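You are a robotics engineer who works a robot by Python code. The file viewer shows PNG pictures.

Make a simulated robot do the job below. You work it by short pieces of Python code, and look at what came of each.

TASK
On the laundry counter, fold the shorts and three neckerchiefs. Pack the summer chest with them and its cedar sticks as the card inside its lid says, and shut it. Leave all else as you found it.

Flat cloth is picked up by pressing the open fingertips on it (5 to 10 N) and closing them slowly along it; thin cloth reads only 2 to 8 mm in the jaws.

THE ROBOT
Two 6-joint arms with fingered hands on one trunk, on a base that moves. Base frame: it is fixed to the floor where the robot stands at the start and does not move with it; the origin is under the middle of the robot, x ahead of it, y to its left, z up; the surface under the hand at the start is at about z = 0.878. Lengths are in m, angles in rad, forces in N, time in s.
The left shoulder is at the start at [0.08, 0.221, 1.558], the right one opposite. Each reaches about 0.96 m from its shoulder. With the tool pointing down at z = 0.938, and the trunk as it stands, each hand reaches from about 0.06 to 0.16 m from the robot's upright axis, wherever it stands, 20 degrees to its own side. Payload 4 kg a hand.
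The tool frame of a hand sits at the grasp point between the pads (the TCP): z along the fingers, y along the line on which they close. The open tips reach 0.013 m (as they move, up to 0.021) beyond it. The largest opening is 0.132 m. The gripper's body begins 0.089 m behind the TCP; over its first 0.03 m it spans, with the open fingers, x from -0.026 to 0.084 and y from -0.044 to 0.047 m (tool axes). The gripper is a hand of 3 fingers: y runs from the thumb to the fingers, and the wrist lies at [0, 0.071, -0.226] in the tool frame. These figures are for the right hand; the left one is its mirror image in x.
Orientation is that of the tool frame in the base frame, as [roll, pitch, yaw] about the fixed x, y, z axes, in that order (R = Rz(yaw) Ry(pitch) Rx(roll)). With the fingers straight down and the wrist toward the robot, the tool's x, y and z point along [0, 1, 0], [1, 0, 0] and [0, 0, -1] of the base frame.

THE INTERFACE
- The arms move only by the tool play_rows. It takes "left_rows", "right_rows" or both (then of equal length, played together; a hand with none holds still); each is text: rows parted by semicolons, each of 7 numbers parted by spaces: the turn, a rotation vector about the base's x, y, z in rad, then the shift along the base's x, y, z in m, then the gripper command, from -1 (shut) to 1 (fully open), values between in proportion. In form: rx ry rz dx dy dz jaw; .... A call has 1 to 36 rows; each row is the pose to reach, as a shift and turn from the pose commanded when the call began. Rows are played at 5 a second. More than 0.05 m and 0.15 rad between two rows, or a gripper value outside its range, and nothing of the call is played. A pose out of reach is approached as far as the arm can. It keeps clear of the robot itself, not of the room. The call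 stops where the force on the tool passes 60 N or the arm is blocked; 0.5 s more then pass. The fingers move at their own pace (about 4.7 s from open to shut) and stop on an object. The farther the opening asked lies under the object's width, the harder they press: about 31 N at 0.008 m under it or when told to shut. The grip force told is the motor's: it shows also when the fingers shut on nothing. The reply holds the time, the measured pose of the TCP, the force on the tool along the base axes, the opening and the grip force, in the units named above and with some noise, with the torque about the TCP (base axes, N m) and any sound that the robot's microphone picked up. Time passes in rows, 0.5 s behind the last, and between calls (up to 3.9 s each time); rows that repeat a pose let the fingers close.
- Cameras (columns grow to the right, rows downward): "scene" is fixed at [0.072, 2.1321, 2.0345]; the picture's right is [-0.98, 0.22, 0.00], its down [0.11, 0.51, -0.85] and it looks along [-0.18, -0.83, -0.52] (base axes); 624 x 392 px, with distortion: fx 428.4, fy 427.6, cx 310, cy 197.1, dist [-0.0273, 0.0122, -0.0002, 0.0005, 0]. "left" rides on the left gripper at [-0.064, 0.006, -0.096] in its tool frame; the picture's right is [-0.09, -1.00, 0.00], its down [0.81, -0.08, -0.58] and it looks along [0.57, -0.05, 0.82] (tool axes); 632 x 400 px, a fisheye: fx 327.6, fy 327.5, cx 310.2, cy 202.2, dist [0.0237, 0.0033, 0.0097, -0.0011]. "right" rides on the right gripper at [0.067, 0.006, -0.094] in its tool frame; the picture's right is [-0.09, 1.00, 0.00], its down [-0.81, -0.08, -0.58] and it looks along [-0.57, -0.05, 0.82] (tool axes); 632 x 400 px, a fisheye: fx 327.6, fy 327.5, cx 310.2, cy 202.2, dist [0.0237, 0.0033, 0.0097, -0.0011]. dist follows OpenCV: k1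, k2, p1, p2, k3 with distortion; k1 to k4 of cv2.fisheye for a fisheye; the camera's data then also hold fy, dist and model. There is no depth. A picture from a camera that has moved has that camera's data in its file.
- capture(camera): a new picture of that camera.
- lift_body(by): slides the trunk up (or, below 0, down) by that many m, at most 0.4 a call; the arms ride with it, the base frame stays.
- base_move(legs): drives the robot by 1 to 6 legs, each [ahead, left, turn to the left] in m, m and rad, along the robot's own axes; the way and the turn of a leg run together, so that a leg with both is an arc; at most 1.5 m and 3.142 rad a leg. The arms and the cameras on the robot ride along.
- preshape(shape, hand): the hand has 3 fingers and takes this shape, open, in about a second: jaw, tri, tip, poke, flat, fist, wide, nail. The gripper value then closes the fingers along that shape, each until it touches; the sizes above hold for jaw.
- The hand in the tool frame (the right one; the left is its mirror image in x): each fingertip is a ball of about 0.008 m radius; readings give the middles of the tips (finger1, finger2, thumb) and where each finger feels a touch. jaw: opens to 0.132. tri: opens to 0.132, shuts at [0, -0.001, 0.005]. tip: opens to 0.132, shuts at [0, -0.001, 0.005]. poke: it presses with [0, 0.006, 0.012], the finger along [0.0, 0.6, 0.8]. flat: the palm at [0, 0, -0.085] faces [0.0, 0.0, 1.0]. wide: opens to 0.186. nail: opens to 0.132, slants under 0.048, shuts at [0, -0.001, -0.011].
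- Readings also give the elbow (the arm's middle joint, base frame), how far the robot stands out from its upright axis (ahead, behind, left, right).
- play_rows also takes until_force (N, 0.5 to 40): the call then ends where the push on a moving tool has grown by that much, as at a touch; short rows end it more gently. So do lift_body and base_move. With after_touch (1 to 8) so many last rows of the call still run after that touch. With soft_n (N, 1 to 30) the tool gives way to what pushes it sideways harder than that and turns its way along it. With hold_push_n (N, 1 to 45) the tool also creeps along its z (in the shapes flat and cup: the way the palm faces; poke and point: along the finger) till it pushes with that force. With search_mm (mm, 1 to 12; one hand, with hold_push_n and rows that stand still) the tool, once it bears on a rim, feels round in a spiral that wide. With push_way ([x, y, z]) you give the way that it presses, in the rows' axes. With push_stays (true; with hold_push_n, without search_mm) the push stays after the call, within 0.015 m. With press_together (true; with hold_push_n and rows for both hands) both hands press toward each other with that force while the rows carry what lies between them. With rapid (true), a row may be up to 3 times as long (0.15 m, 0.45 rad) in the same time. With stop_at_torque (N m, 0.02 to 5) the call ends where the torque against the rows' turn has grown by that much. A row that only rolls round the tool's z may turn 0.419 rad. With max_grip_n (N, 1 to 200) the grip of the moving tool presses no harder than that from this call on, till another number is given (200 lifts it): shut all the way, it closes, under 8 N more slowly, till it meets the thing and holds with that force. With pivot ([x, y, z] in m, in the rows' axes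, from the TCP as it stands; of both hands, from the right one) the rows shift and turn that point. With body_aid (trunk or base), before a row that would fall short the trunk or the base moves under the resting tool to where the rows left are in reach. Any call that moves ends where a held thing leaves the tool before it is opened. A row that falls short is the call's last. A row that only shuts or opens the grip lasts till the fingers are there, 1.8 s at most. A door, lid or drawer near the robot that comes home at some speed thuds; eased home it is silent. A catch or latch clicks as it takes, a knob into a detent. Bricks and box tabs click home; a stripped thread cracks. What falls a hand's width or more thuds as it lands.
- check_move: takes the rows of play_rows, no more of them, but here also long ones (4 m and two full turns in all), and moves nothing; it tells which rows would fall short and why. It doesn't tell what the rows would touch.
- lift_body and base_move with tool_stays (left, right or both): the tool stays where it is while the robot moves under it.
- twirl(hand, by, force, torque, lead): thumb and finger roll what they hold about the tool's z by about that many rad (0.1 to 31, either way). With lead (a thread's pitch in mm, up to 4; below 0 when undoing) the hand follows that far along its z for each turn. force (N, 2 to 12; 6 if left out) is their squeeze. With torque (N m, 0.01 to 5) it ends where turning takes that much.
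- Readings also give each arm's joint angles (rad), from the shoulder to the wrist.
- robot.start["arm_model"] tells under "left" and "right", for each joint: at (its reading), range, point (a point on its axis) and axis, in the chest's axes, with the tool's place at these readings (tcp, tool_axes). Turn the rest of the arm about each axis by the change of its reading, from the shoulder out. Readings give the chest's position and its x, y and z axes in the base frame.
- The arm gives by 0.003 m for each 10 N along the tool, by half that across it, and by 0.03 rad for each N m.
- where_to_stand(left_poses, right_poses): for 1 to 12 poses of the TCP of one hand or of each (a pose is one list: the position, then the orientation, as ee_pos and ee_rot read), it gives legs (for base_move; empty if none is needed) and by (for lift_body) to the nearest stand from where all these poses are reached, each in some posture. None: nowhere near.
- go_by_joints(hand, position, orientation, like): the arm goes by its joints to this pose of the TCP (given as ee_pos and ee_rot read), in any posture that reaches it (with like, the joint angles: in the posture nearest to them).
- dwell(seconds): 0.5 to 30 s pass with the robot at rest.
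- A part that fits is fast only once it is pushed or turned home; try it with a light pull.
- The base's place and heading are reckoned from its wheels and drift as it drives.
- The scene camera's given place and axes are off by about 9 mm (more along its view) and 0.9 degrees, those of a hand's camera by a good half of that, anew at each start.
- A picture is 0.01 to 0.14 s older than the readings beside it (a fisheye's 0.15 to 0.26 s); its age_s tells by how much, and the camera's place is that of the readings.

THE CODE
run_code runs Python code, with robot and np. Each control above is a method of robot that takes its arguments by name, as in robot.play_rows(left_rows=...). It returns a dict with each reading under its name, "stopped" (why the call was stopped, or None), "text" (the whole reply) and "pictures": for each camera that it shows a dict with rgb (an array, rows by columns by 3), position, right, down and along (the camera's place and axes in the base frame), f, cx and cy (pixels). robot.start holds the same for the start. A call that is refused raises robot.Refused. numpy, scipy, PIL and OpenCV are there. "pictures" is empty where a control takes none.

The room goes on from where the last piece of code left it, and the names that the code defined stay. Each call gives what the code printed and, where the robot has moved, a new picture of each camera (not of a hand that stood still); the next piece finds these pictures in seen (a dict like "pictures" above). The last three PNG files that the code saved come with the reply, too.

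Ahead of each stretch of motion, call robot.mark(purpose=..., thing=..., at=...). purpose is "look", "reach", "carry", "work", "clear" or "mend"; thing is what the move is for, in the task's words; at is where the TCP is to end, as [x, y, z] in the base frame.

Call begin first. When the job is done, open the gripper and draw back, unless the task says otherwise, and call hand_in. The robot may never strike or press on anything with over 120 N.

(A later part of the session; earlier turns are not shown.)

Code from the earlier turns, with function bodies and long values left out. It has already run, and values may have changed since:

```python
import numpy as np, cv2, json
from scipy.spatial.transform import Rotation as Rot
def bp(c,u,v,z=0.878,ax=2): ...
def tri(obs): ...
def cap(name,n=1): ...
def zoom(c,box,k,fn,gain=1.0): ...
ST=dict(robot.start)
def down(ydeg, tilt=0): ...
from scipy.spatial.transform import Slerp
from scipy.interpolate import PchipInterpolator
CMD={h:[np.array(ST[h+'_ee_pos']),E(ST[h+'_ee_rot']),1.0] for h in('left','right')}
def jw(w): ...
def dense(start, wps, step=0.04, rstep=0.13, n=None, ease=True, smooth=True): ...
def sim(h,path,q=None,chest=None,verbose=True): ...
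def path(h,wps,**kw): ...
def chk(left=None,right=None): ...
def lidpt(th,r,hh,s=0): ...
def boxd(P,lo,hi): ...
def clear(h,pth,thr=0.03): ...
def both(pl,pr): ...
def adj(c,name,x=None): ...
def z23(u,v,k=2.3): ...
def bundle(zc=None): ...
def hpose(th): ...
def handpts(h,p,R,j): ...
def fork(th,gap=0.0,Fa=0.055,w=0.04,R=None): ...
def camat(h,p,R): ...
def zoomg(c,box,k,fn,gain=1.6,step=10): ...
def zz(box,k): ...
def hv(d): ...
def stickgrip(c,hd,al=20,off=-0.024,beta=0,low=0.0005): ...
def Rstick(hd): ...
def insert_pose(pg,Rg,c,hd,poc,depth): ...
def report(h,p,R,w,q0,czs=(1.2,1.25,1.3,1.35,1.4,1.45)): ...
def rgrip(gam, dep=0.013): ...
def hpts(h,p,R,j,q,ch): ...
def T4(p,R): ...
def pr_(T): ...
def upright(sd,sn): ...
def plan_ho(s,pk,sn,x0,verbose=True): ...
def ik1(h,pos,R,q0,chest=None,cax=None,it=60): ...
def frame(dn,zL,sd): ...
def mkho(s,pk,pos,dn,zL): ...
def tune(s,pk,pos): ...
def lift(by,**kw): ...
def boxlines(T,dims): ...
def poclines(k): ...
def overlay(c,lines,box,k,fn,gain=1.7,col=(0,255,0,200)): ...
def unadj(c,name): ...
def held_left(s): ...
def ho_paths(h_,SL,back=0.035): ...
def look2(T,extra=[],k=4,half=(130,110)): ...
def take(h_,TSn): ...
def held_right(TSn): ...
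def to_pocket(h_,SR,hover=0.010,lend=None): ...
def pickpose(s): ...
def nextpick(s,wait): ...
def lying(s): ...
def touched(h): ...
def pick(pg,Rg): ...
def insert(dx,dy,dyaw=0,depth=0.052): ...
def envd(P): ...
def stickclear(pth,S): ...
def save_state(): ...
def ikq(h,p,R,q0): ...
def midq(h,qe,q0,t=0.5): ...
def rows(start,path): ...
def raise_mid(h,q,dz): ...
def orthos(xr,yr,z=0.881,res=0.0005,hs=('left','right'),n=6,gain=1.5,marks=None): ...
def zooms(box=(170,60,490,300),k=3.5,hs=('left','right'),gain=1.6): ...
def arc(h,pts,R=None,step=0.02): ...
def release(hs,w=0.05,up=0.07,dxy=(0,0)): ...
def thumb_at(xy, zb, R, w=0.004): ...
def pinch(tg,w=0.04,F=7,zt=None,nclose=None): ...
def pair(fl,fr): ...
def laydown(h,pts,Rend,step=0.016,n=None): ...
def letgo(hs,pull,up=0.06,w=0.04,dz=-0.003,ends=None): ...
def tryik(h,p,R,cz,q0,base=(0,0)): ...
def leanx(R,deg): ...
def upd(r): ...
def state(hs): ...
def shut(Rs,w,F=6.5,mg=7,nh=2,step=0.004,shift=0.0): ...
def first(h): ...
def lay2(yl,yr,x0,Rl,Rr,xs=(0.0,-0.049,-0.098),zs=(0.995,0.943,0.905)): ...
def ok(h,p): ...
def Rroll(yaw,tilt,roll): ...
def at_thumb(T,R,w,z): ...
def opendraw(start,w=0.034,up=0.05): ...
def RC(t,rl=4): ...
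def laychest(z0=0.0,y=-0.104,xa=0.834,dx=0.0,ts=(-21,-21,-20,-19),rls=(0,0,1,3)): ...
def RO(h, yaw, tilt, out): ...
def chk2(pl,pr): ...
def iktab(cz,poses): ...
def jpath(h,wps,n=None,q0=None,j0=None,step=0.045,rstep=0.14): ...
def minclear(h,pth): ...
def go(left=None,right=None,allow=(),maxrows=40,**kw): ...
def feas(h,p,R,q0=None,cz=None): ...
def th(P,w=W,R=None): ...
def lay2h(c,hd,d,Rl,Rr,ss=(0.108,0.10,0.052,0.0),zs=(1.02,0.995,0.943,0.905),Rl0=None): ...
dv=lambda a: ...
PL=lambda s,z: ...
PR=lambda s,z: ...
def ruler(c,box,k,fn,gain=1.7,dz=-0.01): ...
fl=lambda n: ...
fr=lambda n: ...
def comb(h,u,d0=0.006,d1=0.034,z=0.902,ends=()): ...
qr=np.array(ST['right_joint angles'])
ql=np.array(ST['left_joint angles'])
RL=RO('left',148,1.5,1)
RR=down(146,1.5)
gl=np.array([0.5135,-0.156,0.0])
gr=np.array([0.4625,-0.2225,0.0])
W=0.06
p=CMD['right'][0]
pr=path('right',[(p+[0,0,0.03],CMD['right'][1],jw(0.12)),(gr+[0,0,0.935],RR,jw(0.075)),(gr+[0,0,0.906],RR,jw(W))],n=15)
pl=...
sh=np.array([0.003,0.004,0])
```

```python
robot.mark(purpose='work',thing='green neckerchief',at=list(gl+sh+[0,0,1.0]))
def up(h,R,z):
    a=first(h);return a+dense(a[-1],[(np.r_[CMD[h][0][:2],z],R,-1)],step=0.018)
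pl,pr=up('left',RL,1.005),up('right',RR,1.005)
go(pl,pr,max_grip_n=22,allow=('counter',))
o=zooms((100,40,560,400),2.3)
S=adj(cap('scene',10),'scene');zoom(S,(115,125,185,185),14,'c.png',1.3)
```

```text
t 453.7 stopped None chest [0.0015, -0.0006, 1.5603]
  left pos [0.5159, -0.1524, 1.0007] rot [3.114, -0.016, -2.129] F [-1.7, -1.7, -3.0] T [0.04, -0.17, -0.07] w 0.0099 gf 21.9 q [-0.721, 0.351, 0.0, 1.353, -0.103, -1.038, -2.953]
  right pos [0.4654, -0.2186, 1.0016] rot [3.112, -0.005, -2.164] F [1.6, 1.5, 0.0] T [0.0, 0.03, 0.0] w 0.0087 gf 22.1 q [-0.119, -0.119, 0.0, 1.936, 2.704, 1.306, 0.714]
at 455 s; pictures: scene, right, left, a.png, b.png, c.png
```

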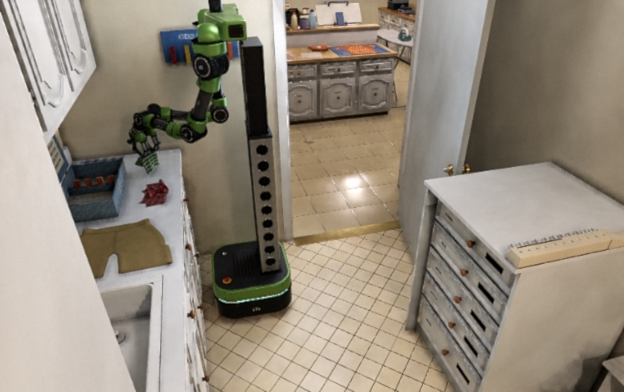

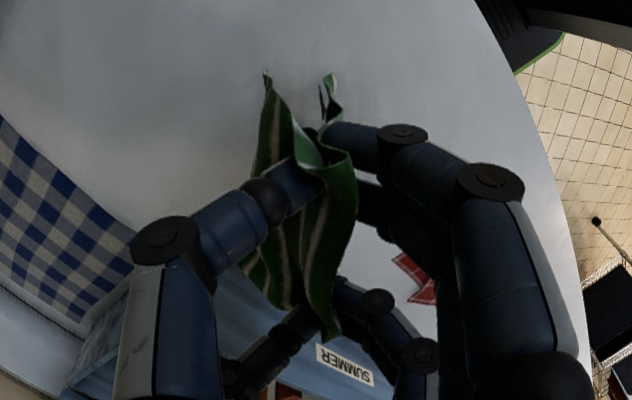

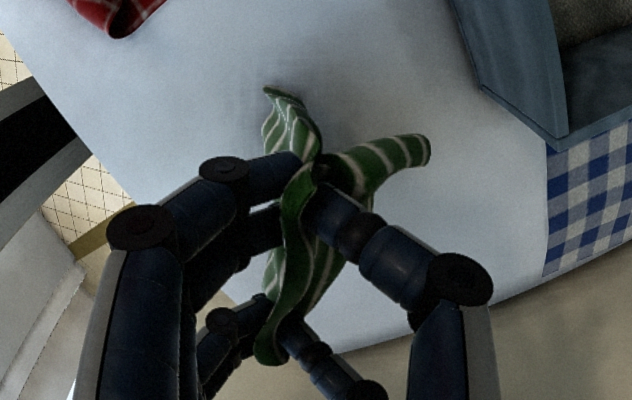

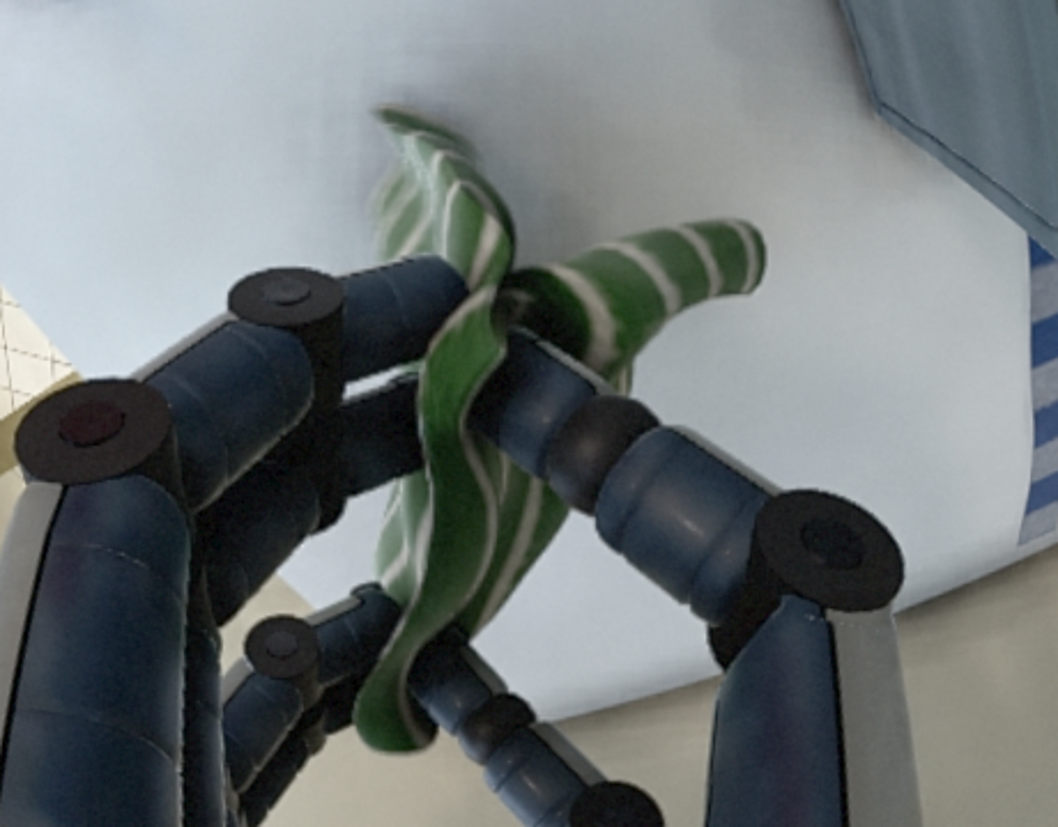

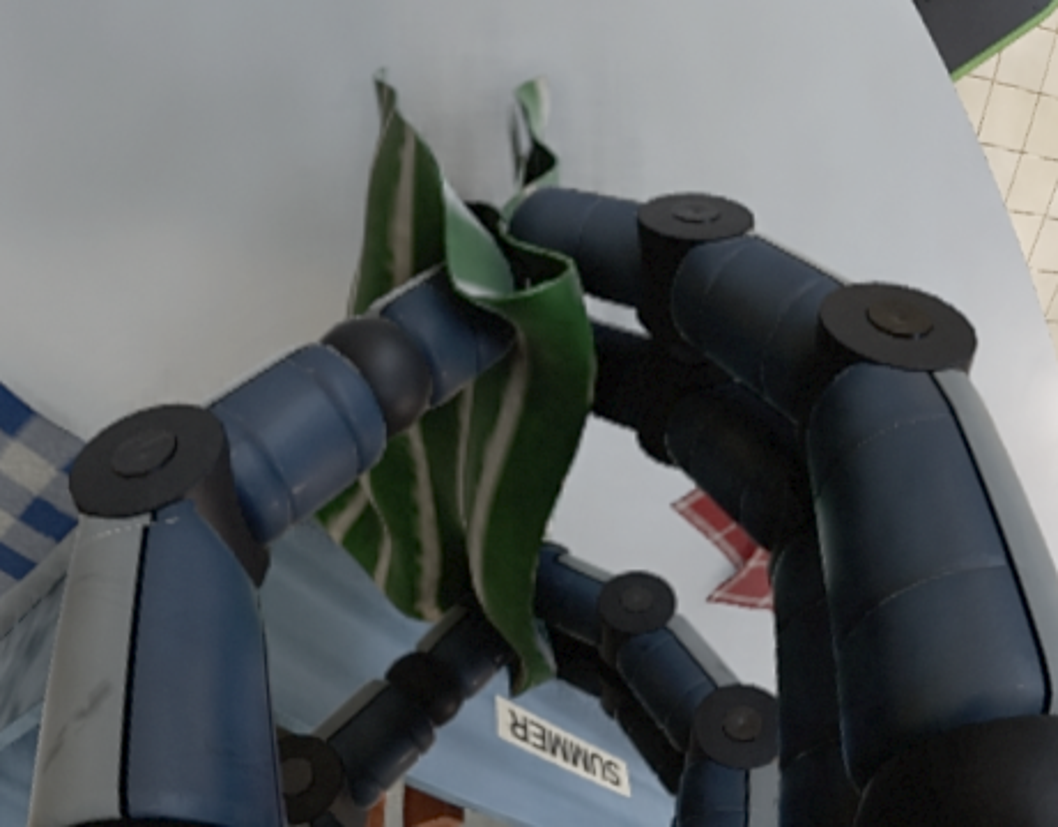

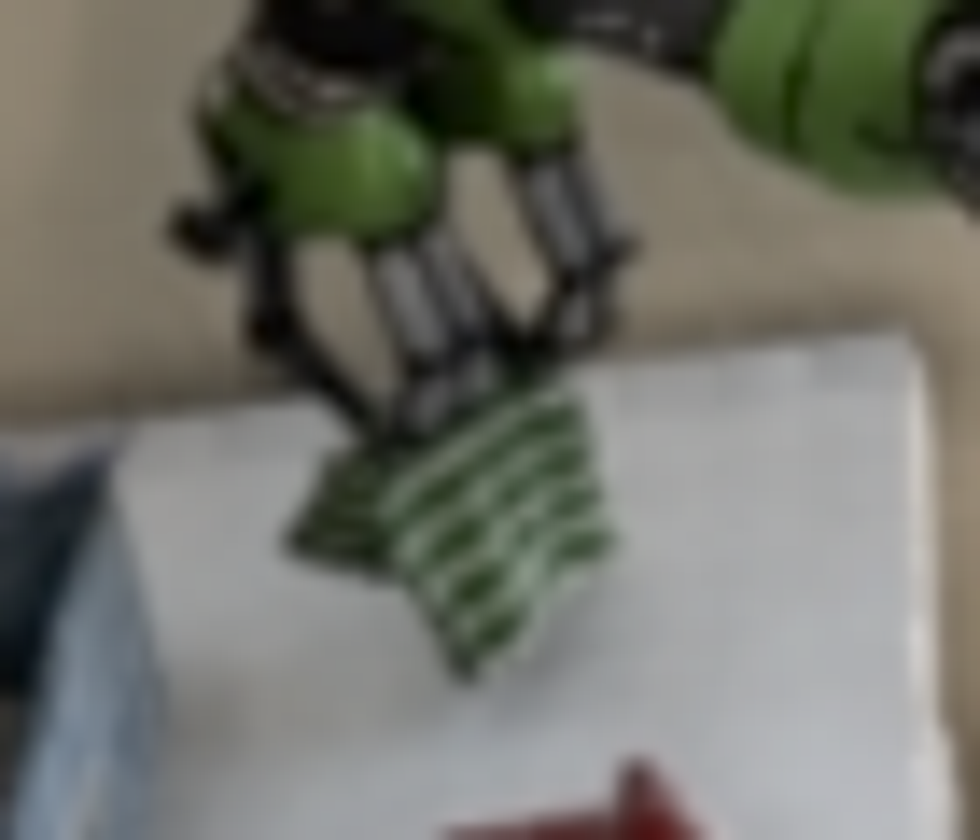

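```python
import contextlib
@contextlib.contextmanager
def assume(cz=None,left=None,right=None):
    # pretend the hands stand at the ends of the given paths and the trunk (with them) went to cz
    s0={k:np.array(ST[k]).tolist() for k in('chest position','left_joint angles','right_joint angles')};c0={h:list(CMD[h]) for h in CMD}
    try:
        for h,p in(('left',left),('right',right)):
            if p: ST[h+'_joint angles']=sim(h,p,verbose=False)[0][-1].tolist();CMD[h]=list(p[-1])
        if cz:
            dz=cz-ST['chest position'][2];ST['chest position']=[*ST['chest position'][:2],cz]
            for h in CMD: CMD[h]=[CMD[h][0]+[0,0,dz],CMD[h][1],CMD[h][2]]
        yield
    finally:
        ST.update(s0)
        for h in c0: CMD[h]=c0[h]
def duo(wps,d,step=0.03,j=-1):
    # wps: (centre xyz, heading, Rleft, Rright); keeps the two hands d apart
    pL,RL_,_=CMD['left'];pR,RR_,_=CMD['right'];v=pL-pR;h0=np.degrees(np.arctan2(v[1],v[0]))+90;d0=np.linalg.norm(v[:2])
    W=[((pL+pR)/2,h0,RL_,RR_,d0,v[2])]+[(np.array(w[0],float),w[1],w[2],w[3],d if len(w)<5 else w[4],0 if len(w)<6 else w[5]) for w in wps]
    ln=[max(np.linalg.norm(b[0]-a[0])/step+abs(b[1]-a[1])*0.0175*d/2/step,Rot.from_matrix(b[2]@a[2].T).magnitude()/0.11,Rot.from_matrix(b[3]@a[3].T).magnitude()/0.11,1e-3) for a,b in zip(W[:-1],W[1:])]
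    s=np.r_[0,np.cumsum(ln)];N=int(np.ceil(s[-1]))+1;w=np.ones(N)
    if N>2: w[0]=w[-1]=0.5
    t=np.clip(np.cumsum(w)/w.sum()*s[-1],0,s[-1])
    X=PchipInterpolator(s,np.array([np.r_[a[0],a[1],a[4],a[5]] for a in W]))(t)
    A=Slerp(s,Rot.from_matrix([a[2] for a in W]))(t);B=Slerp(s,Rot.from_matrix([a[3] for a in W]))(t)
    pl=[];pr=[]
    for i,x in enumerate(X):
        a=np.radians(x[3]-90);e=np.array([np.cos(a)*x[4],np.sin(a)*x[4],x[5]])/2
        pl.append((x[:3]+e,A[i].as_matrix(),j));pr.append((x[:3]-e,B[i].as_matrix(),j))
    return pl,pr
def report(pl,pr):
    for h,p in(('left',pl),('right',pr)):
        if p: sim(h,p);print('    ',{k:round(v,3) for k,v in minclear(h,p).items() if v<0.03})
    if pl and pr: both(pl,pr)
D=0.082
cl,cr=duo([([0.515,-0.165,1.09],150,RO('left',155,-4,2),down(151,-4)),([0.60,-0.125,1.135],167,RO('left',170,-14,3),down(164,-14)),([0.70,-0.103,1.135],176,RO('left',178,-20,3),down(170,-20)),([0.77,-0.099,1.125],178,RO('left',180,-20,3),down(171,-20))],D)
report(cl,cr)
with assume(1.44,cl,cr):
    print(CMD['left'][0])
    ll,lr=duo([([0.825,-0.098,1.0],178,RO('left',180,-16,3),down(171,-16)),([0.80,-0.099,0.965],178,RO('left',180,-16,3),down(171,-16)),([0.755,-0.10,0.918],178,RO('left',180,-16,3),down(171,-16))],D,step=0.016)
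    report(ll,lr)
```

```text
left n 15 bad rows [] maxerr 0.0000 max dq 0.14 qend [-0.45  0.68  1.05 -0.5  -0.79 -2.51] q5 range -1.2 -0.79 wrist [ 0.46 -0.11  1.25] [ 0.63 -0.04  1.34]
     {}
right n 15 bad rows [] maxerr 0.0000 max dq 0.13 qend [-0.19  0.52  1.34  2.75  0.88  0.43] q5 range 0.88 1.43 wrist [ 0.41 -0.18  1.25] [ 0.63 -0.12  1.34]
     {}
   arms apart: (-0.033, 14, (np.int64(13), np.int64(13)))
[ 0.7714 -0.058   1.0047]
left n 12 bad rows [] maxerr 0.0001 max dq 0.17 qend [-0.45  0.7   0.8  -0.58 -0.64 -2.37] q5 range -0.76 -0.6 wrist [ 0.63 -0.05  1.12] [ 0.7  -0.05  1.2 ]
     {'counter': 0.024, 'div': 0.017, 'sticks': 0.017}
right n 12 bad rows [] maxerr 0.0001 max dq 0.13 qend [-0.18  0.49  1.15  2.72  0.74  0.51] q5 range 0.74 0.86 wrist [ 0.63 -0.12  1.12] [ 0.69 -0.12  1.2 ]
     {'counter': 0.025, 'chest': 0.019}
   arms apart: (-0.032, 0, (np.int64(13), np.int64(13)))
at 455 s; pictures: none, as the robot has not moved
```

```python
cl,cr=duo([([0.515,-0.165,1.09],150,RO('left',153,-4,3),down(151,-4)),([0.60,-0.125,1.135],167,RO('left',167,-14,4),down(164,-14)),([0.70,-0.103,1.135],175,RO('left',173,-20,5),down(170,-20)),([0.80,-0.099,1.13],177,RO('left',175,-20,6),down(171,-20))],D)
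report(cl,cr);print(chk2(cl,cr))
with assume(1.44,cl,cr):
    RLc,RRc=RO('left',175,-16,6),down(171,-16)
    ll,lr=duo([([0.825,-0.098,0.995],177,RLc,RRc),([0.80,-0.099,0.965],177,RLc,RRc),([0.755,-0.10,0.918],177,RLc,RRc)],D,step=0.016)
    report(ll,lr)
```

```text
left n 16 bad rows [] maxerr 0.0000 max dq 0.16 qend [-0.39  0.76  0.92 -0.3  -0.67 -2.68] q5 range -1.19 -0.67 wrist [ 0.46 -0.11  1.25] [ 0.66 -0.02  1.34]
     {}
right n 16 bad rows [] maxerr 0.0000 max dq 0.14 qend [-0.18  0.61  1.21  2.75  0.83  0.45] q5 range 0.83 1.43 wrist [ 0.41 -0.18  1.25] [ 0.66 -0.12  1.34]
     {}
   arms apart: (-0.019, 0, (np.int64(13), np.int64(13)))
every row is in reach
left n 10 bad rows [] maxerr 0.0002 max dq 0.20 qend [-0.42  0.67  0.85 -0.36 -0.58 -2.59] q5 range -0.64 -0.54 wrist [ 0.63 -0.02  1.11] [ 0.7  -0.02  1.2 ]
     {'counter': 0.024, 'div': 0.014, 'sticks': 0.01}
right n 10 bad rows [] maxerr 0.0000 max dq 0.13 qend [-0.18  0.49  1.16  2.72  0.74  0.51] q5 range 0.74 0.81 wrist [ 0.62 -0.12  1.12] [ 0.69 -0.12  1.2 ]
     {'counter': 0.025, 'chest': 0.019}
   arms apart: (-0.008, 0, (np.int64(13), np.int64(13)))
at 455 s; pictures: scene
```

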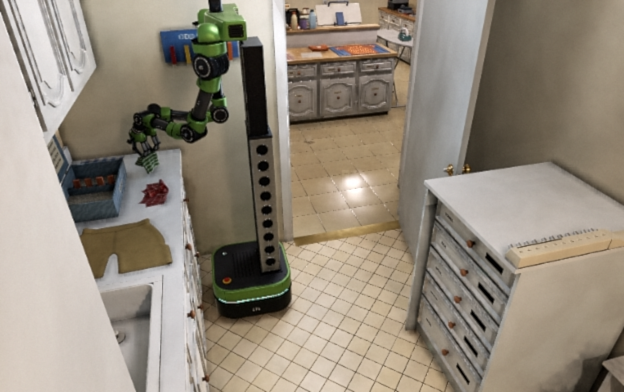

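```python
robot.mark(purpose='carry',thing='green neckerchief',at=[0.755,-0.06,0.918])
go(cl,cr)
o=zooms((0,0,632,400),1.7)
S=adj(cap('scene',10),'scene');zoom(S,(50,110,150,210),9,'c.png',1.3)
```

```text
t 458.4 stopped None chest [0.0026, -0.0004, 1.5603]
  left pos [0.8019, -0.0568, 1.1256] rot [-2.792, -0.1, -1.693] F [-0.4, -3.1, -3.2] T [0.08, -0.4, 0.0] w 0.0099 gf 21.9 q [-0.394, 0.75, 0.0, 0.935, -0.304, -0.667, -2.676]
  right pos [0.7973, -0.1399, 1.1273] rot [-2.793, -0.003, -1.731] F [-0.5, 2.7, 0.5] T [-0.03, -0.02, 0.0] w 0.0087 gf 22.0 q [-0.182, 0.595, 0.0, 1.218, 2.737, 0.833, 0.454]
at 459 s; pictures: scene, right, left, a.png, b.png, c.png
```

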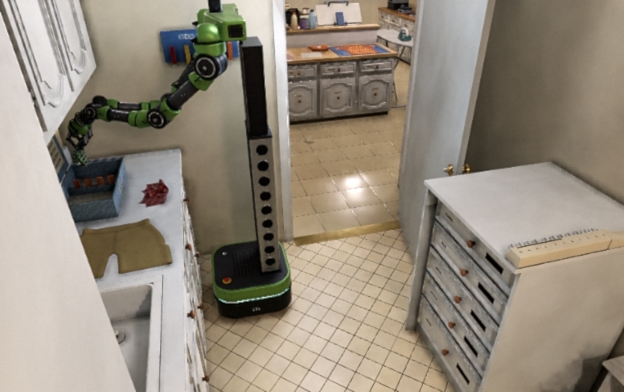

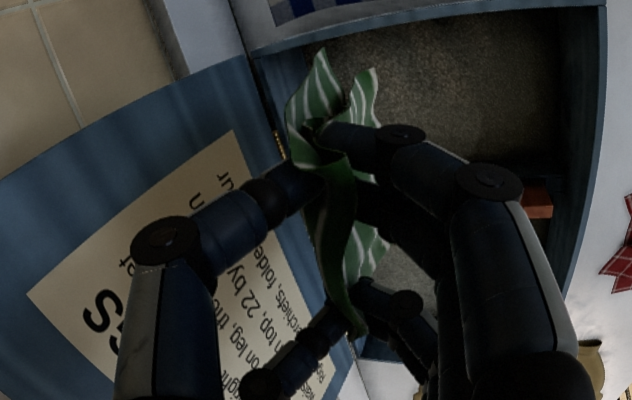

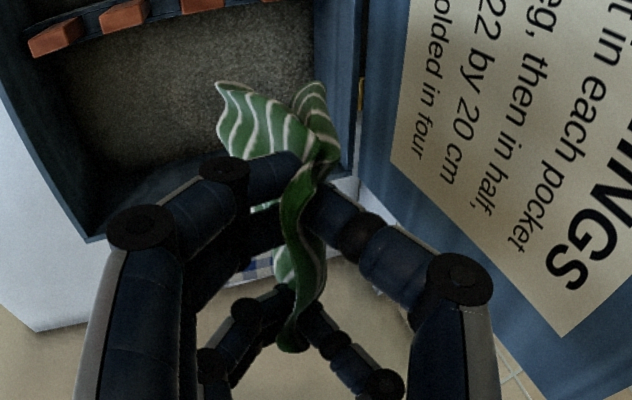

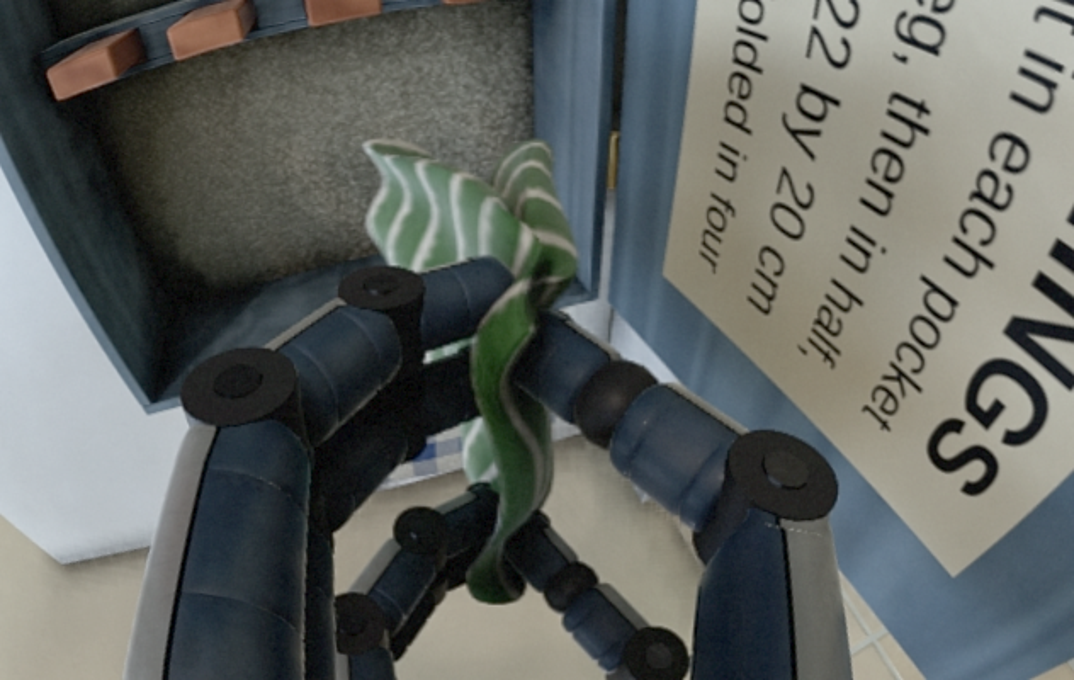

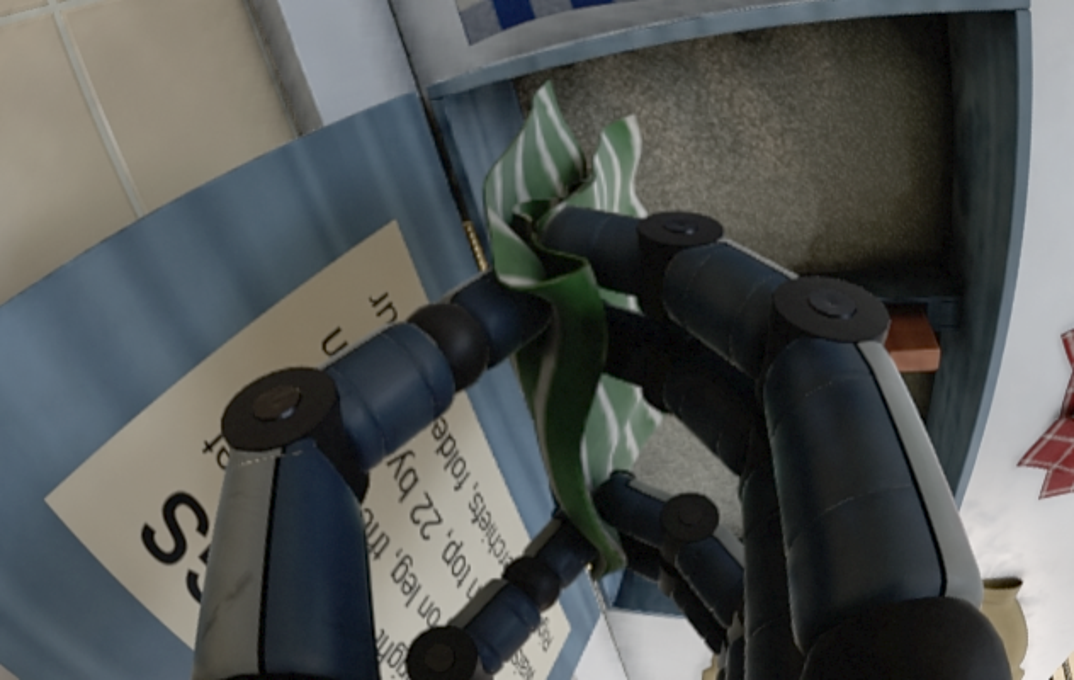

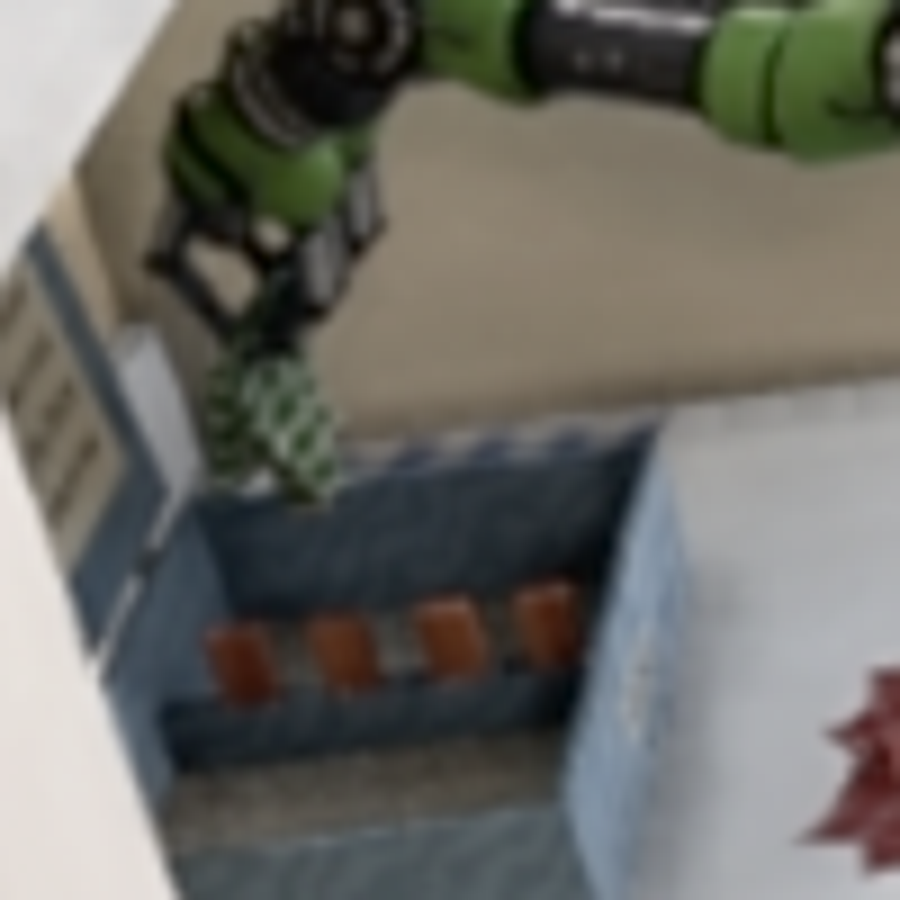

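```python
for nm,(u,v) in {'near L':(368/1.7,143/1.7),'far L':(540/1.7,143/1.7)}.items():
    print(nm,[np.round(bp(o['left'],u,v,z),3) for z in (1.02,1.03)])
for nm,(u,v) in {'near R':(632/1.7,117/1.7),'far R':(548/1.7,83/1.7)}.items():
    print(nm,[np.round(bp(o['right'],u,v,z),3) for z in (1.02,1.03)])
print(tri([(o['left'],368/1.7,143/1.7),(S,50+320/9,110+497/9)]),tri([(o['left'],368/1.7,143/1.7),(o['right'],660/1.7,415/1.7)]))
print(tri([(o['left'],540/1.7,143/1.7),(S,50+225/9,110+478/9)]))
```

```text
near L [array([ 0.781, -0.047,  1.02 ]), array([ 0.78 , -0.043,  1.03 ])]
far L [array([ 0.845, -0.057,  1.02 ]), array([ 0.841, -0.052,  1.03 ])]
near R [array([ 0.798, -0.155,  1.02 ]), array([ 0.795, -0.157,  1.03 ])]
far R [array([ 0.827, -0.173,  1.02 ]), array([ 0.823, -0.174,  1.03 ])]
(array([ 0.7826, -0.0447,  1.025 ]), [0.002289227050249807, 0.0022831331310942797]) (array([ 0.7882, -0.0379,  1.0494]), [0.009105928316874085, 0.009105206430691879])
(array([ 0.8349, -0.0481,  1.0408]), [0.0018221513848528485, 0.0018148614435070836])
at 459 s; pictures: none, as the robot has not moved
```

```python
lift(-0.115)
RLc,RRc=RO('left',175,-16,6),down(171,-16);D=0.080
ll,lr=duo([([0.824,-0.097,1.003],177,RLc,RRc),([0.812,-0.098,0.988],177,RLc,RRc),([0.785,-0.099,0.973],177,RLc,RRc),([0.762,-0.10,0.945],177,RLc,RRc)],D,step=0.014)
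report(ll,lr);go(ll,lr)
o=zooms((100,0,560,400),2.2,gain=2.0)
```

```text
t 461.4 stopped None chest [0.0023, -0.0002, 1.4451]
  left pos [0.802, -0.0569, 1.0107] rot [-2.792, -0.1, -1.693] F [0.5, -2.3, -3.0] T [0.03, -0.24, -0.04] w 0.0099 gf 21.6 q [-0.394, 0.752, 0.0, 0.934, -0.305, -0.667, -2.676]
  right pos [0.7975, -0.1397, 1.0124] rot [-2.791, -0.003, -1.731] F [-0.1, 2.3, 0.7] T [-0.03, 0.06, -0.01] w 0.0087 gf 21.7 q [-0.182, 0.597, 0.0, 1.216, 2.735, 0.831, 0.454]
left n 10 bad rows [] maxerr 0.0002 max dq 0.17 qend [-0.42  0.69  0.89 -0.33 -0.63 -2.62] q5 range -0.65 -0.56 wrist [ 0.64 -0.03  1.14] [ 0.7  -0.02  1.2 ]
     {'div': 0.024, 'sticks': 0.013}
right n 10 bad rows [] maxerr 0.0002 max dq 0.11 qend [-0.18  0.51  1.19  2.74  0.79  0.48] q5 range 0.79 0.82 wrist [ 0.63 -0.12  1.14] [ 0.69 -0.12  1.2 ]
     {'chest': 0.021}
   arms apart: (-0.01, 1, (np.int64(13), np.int64(13)))
t 464.7 stopped None chest [0.0025, -0.0003, 1.4451]
  left pos [0.7638, -0.0596, 0.9455] rot [-2.861, -0.101, -1.685] F [0.1, -1.5, -3.0] T [0.12, -0.28, 0.01] w 0.0097 gf 21.9 q [-0.417, 0.675, 0.0, 0.909, -0.33, -0.641, -2.621]
  right pos [0.7595, -0.1403, 0.9445] rot [-2.868, 0.0, -1.73] F [0.0, 0.8, 0.7] T [-0.03, 0.06, 0.02] w 0.0083 gf 22.4 q [-0.182, 0.506, 0.0, 1.197, 2.745, 0.798, 0.482]
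at 465 s; pictures: scene, right, left, a.png, b.png
```

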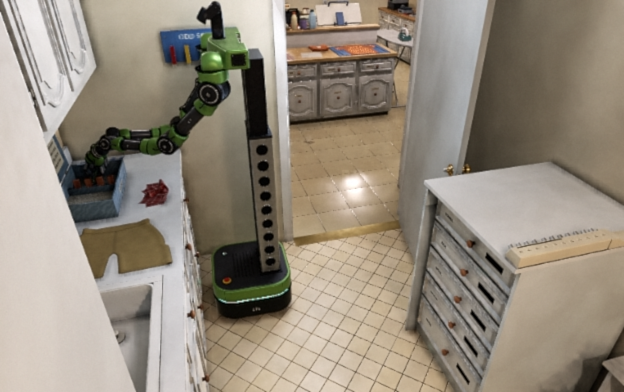

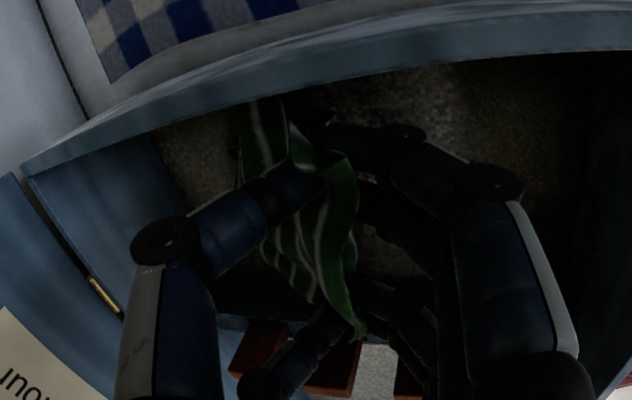

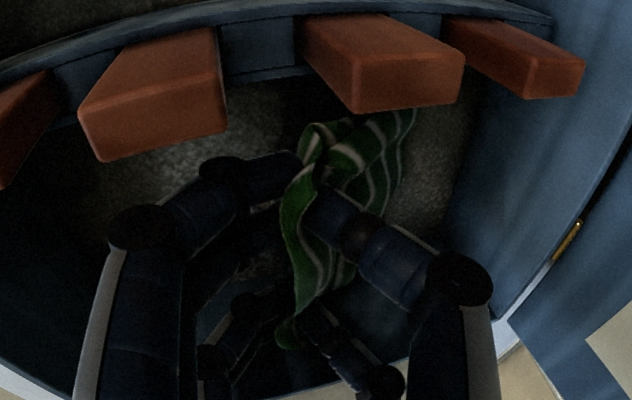

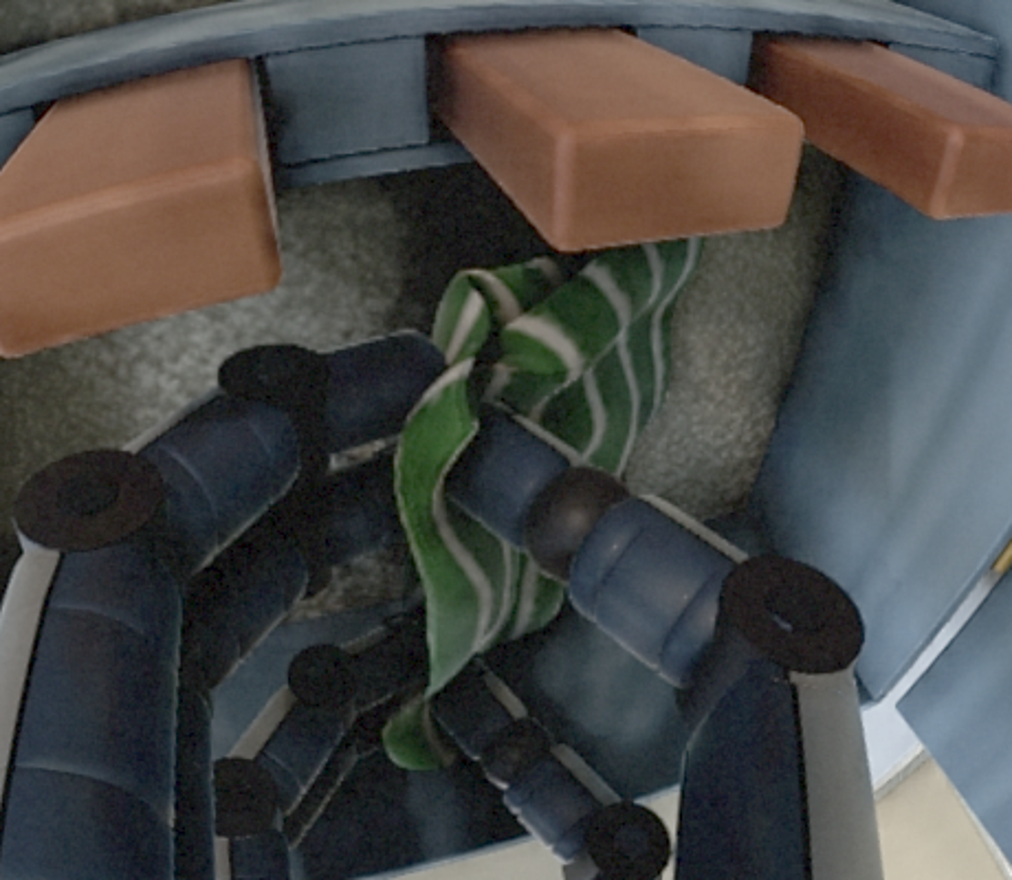

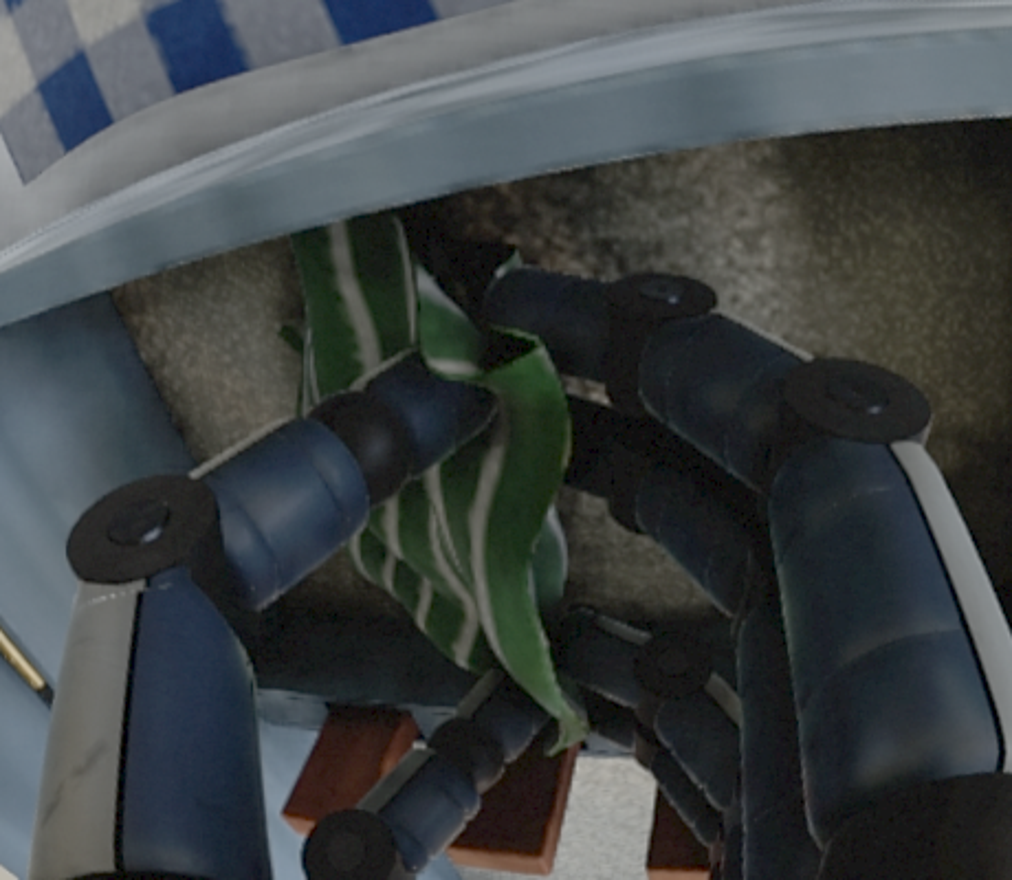

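```python
RLd,RRd=RO('left',172,-6,6),down(167,-6)
a,b=duo([([0.738,-0.10,0.917],177,RLd,RRd)],D,step=0.012)
def tail(p,R,dirx=-1,rise=0.10):
    u=np.array([dirx,0,0.]);a=[(p+u*0.002,R,jw(0.014)),(p+u*0.006,R,jw(0.02)),(p+u*0.013,R,jw(0.024)),(p+u*0.021,R,jw(0.026)),(p+u*0.027+[0,0,0.005],R,jw(0.028)),(p+u*0.029+[0,0,0.02],R,jw(0.03))]
    return a+dense(a[-1],[(p+u*0.029+[0,0,rise],R,jw(0.034))],step=0.03)
a+=tail(*a[-1][:2]);b+=tail(*b[-1][:2]);report(a,b);print(chk2(a,b))
```

```text
left n 15 bad rows [] maxerr 0.0002 max dq 0.07 qend [-0.42  0.65  1.23 -0.14 -1.07 -2.81] q5 range -1.07 -0.64 wrist [ 0.62 -0.02  1.13] [ 0.65 -0.02  1.23]
     {'counter': 0.023, 'chest': 0.014, 'div': 0.011, 'sticks': 0.007}
right n 15 bad rows [] maxerr 0.0001 max dq 0.07 qend [-0.19  0.51  1.47  2.83  1.23  0.4 ] q5 range 0.81 1.23 wrist [ 0.62 -0.12  1.13] [ 0.64 -0.12  1.23]
     {'counter': 0.024, 'chest': 0.005}
   arms apart: (-0.009, 2, (np.int64(13), np.int64(13)))
every row is in reach
at 465 s; pictures: scene
```

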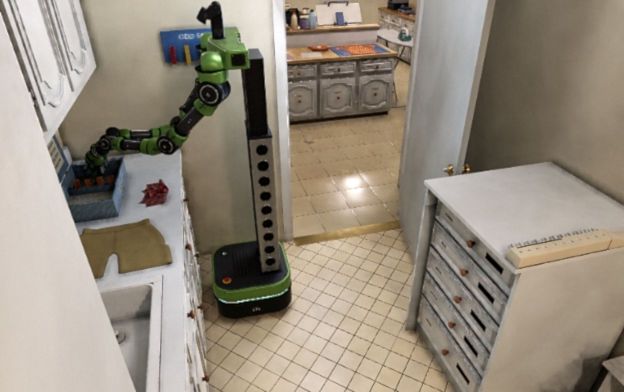

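```python
a,b=duo([([0.741,-0.101,0.917],177,RLd,RRd)],D,step=0.012)
robot.mark(purpose='carry',thing='green neckerchief',at=list(a[-1][0]))
go(a,b,show=False)
a=tail(*CMD['left'][:2],rise=0.125);b=tail(*CMD['right'][:2],rise=0.125)
robot.mark(purpose='clear',thing='green neckerchief',at=list(a[-1][0]))
go(a,b)
o=orthos((0.62,0.92),(-0.22,0.03),z=0.895,res=0.00035,gain=2.2,n=8)
zoom(o['left'],(160,0,560,300),2.6,'c.png',2.0)
```

```text
t 468.5 stopped None chest [0.0024, -0.0003, 1.445]
  left pos [0.7133, -0.0609, 1.0423] rot [-3.033, -0.109, -1.722] F [-0.4, 0.2, -2.4] T [-0.05, -0.25, -0.07] w 0.0329 gf 0.0 q [-0.424, 0.661, 0.0, 1.272, -0.134, -1.131, -2.819]
  right pos [0.7102, -0.141, 1.0414] rot [-3.033, 0.0, -1.794] F [-0.1, 0.2, -0.4] T [-0.05, -0.02, -0.01] w 0.0324 gf 0.1 q [-0.187, 0.531, 0.0, 1.503, 2.836, 1.281, 0.38]
at 468 s; pictures: scene, right, left, a.png, b.png, c.png
```

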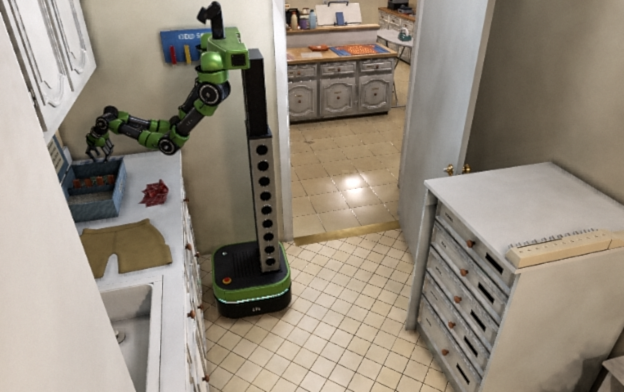

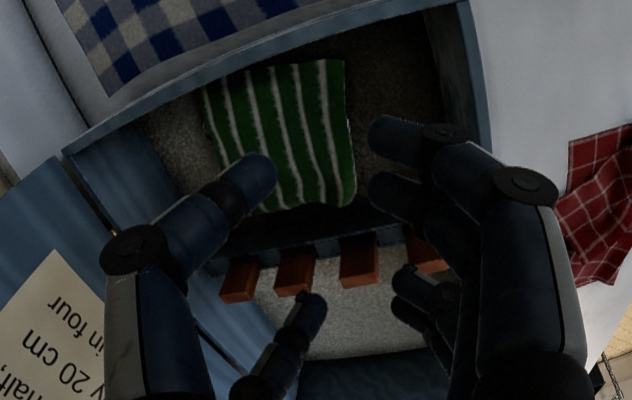

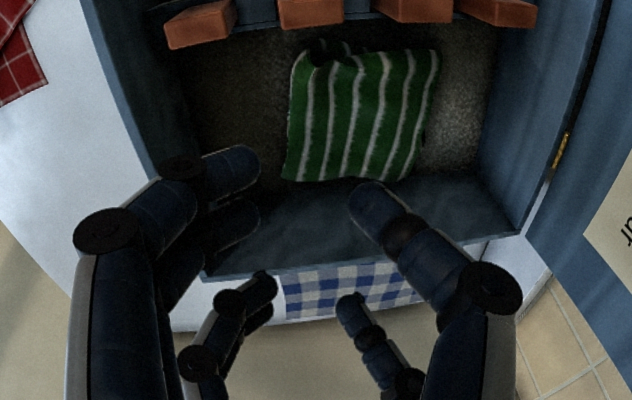

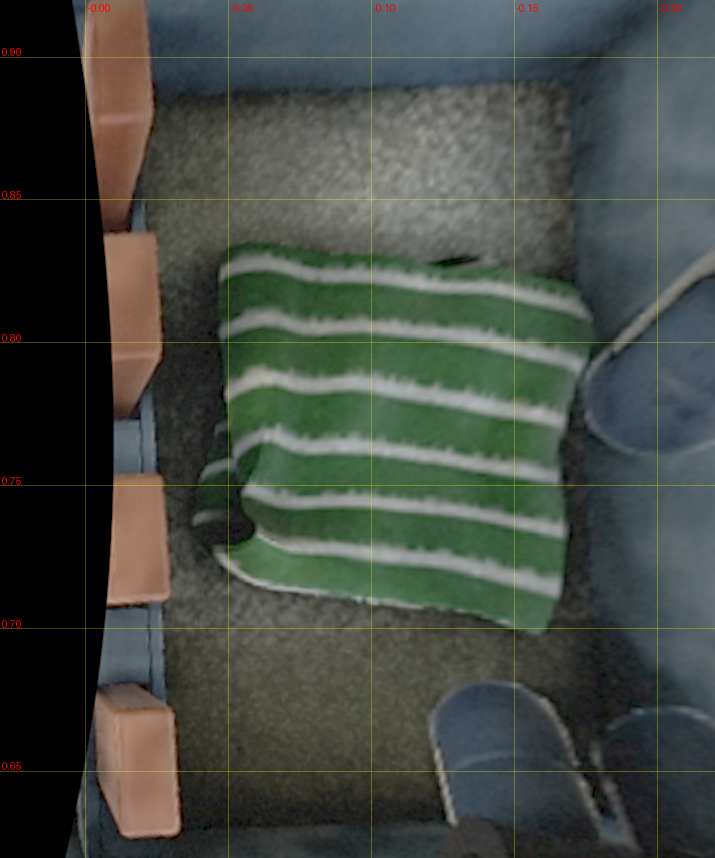

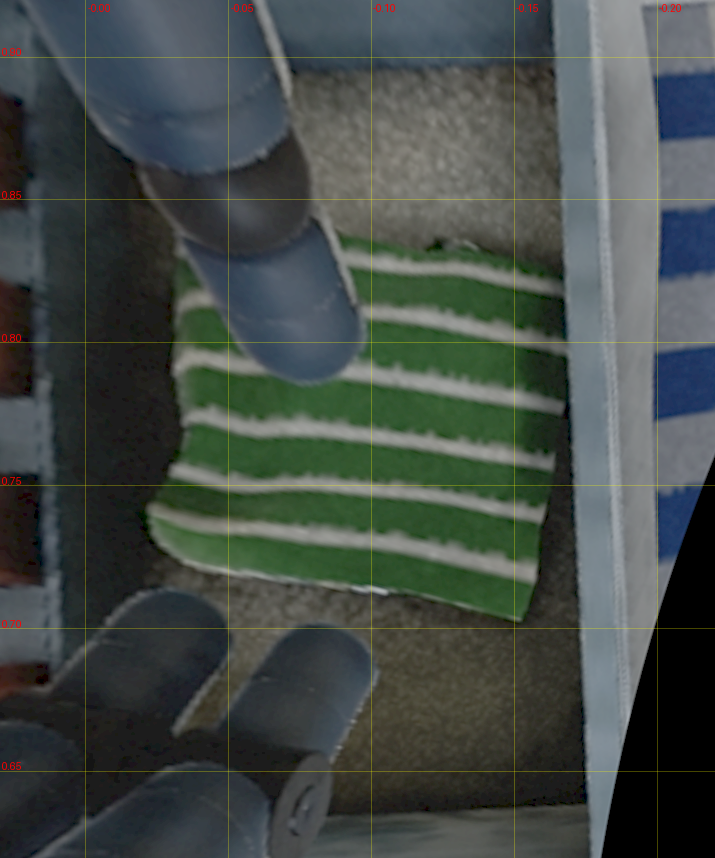

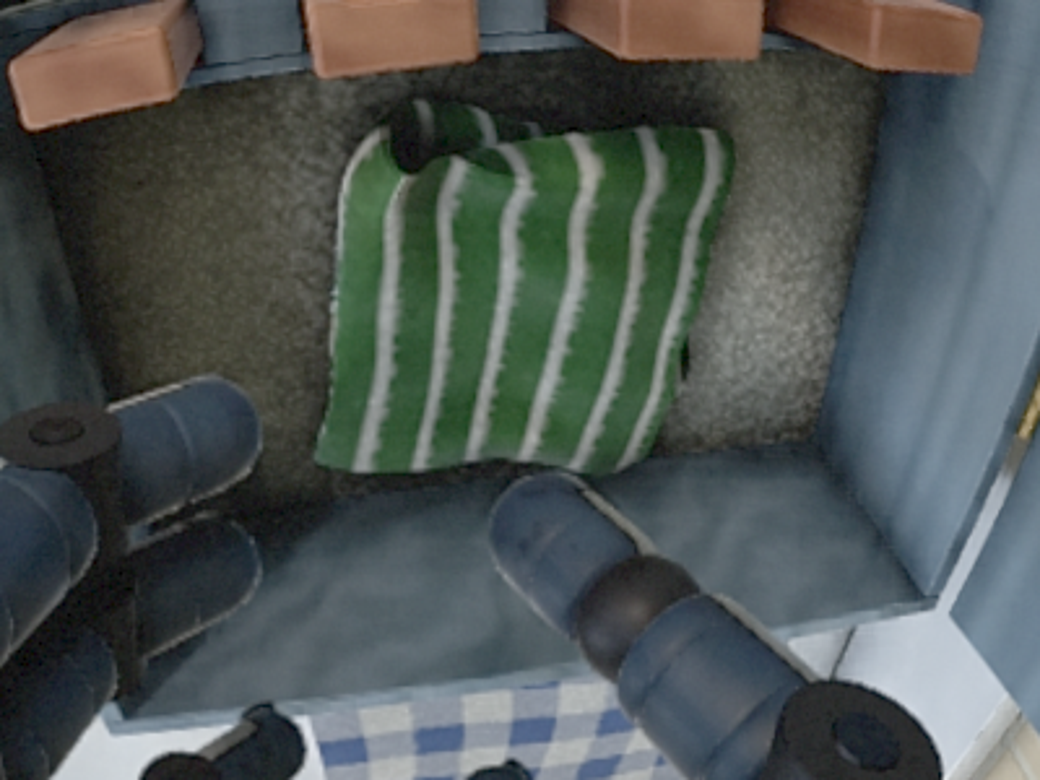

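```python
pl=path('left',[([0.62,0.02,1.06],down(180,-3),jw(0.036)),([0.43,0.165,1.02],down(188,1.5),jw(0.04))],step=0.04)
pr=path('right',[([0.61,-0.11,1.055],down(167,-3),jw(0.036)),([0.44,-0.03,1.01],down(176,1.5),jw(0.04))],n=len(pl))
report(pl,pr)
robot.mark(purpose='reach',thing='red neckerchief',at=list(pl[-1][0]))
go(pl,pr)
o=orthos((0.34,0.58),(-0.09,0.24),z=0.886,res=0.00033,gain=1.6,n=8)
S=adj(cap('scene',10),'scene');zoom(S,(125,165,185,215),16,'c.png',1.3)
```

```text
left n 11 bad rows [] maxerr 0.0000 max dq 0.15 qend [-0.22 -0.1   2.33 -0.22 -1.59 -2.86] q5 range -1.62 -1.19 wrist [ 0.37 -0.02  1.25] [0.61 0.16 1.28]
     {}
right n 11 bad rows [] maxerr 0.0002 max dq 0.10 qend [-0.58  0.04  2.15  2.75  1.62  0.52] q5 range 1.32 1.63 wrist [ 0.38 -0.12  1.24] [ 0.61 -0.03  1.28]
     {}
   arms apart: (-0.005, 0, (np.int64(13), np.int64(13)))
t 472.0 stopped None chest [0.0011, 0.0002, 1.4451]
  left pos [0.4288, 0.165, 1.0205] rot [3.117, -0.003, -1.438] F [1.0, 0.7, -1.5] T [-0.07, 0.04, -0.05] w 0.0391 gf 0.1 q [-0.222, -0.108, 0.0, 2.34, -0.216, -1.588, -2.862]
  right pos [0.4401, -0.0308, 1.0095] rot [3.112, 0.002, -1.639] F [0.1, 0.1, -0.2] T [-0.04, 0.01, 0.0] w 0.0375 gf 0.1 q [-0.581, 0.037, 0.0, 2.147, 2.758, 1.616, 0.518]
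at 472 s; pictures: scene, right, left, a.png, b.png, c.png
```

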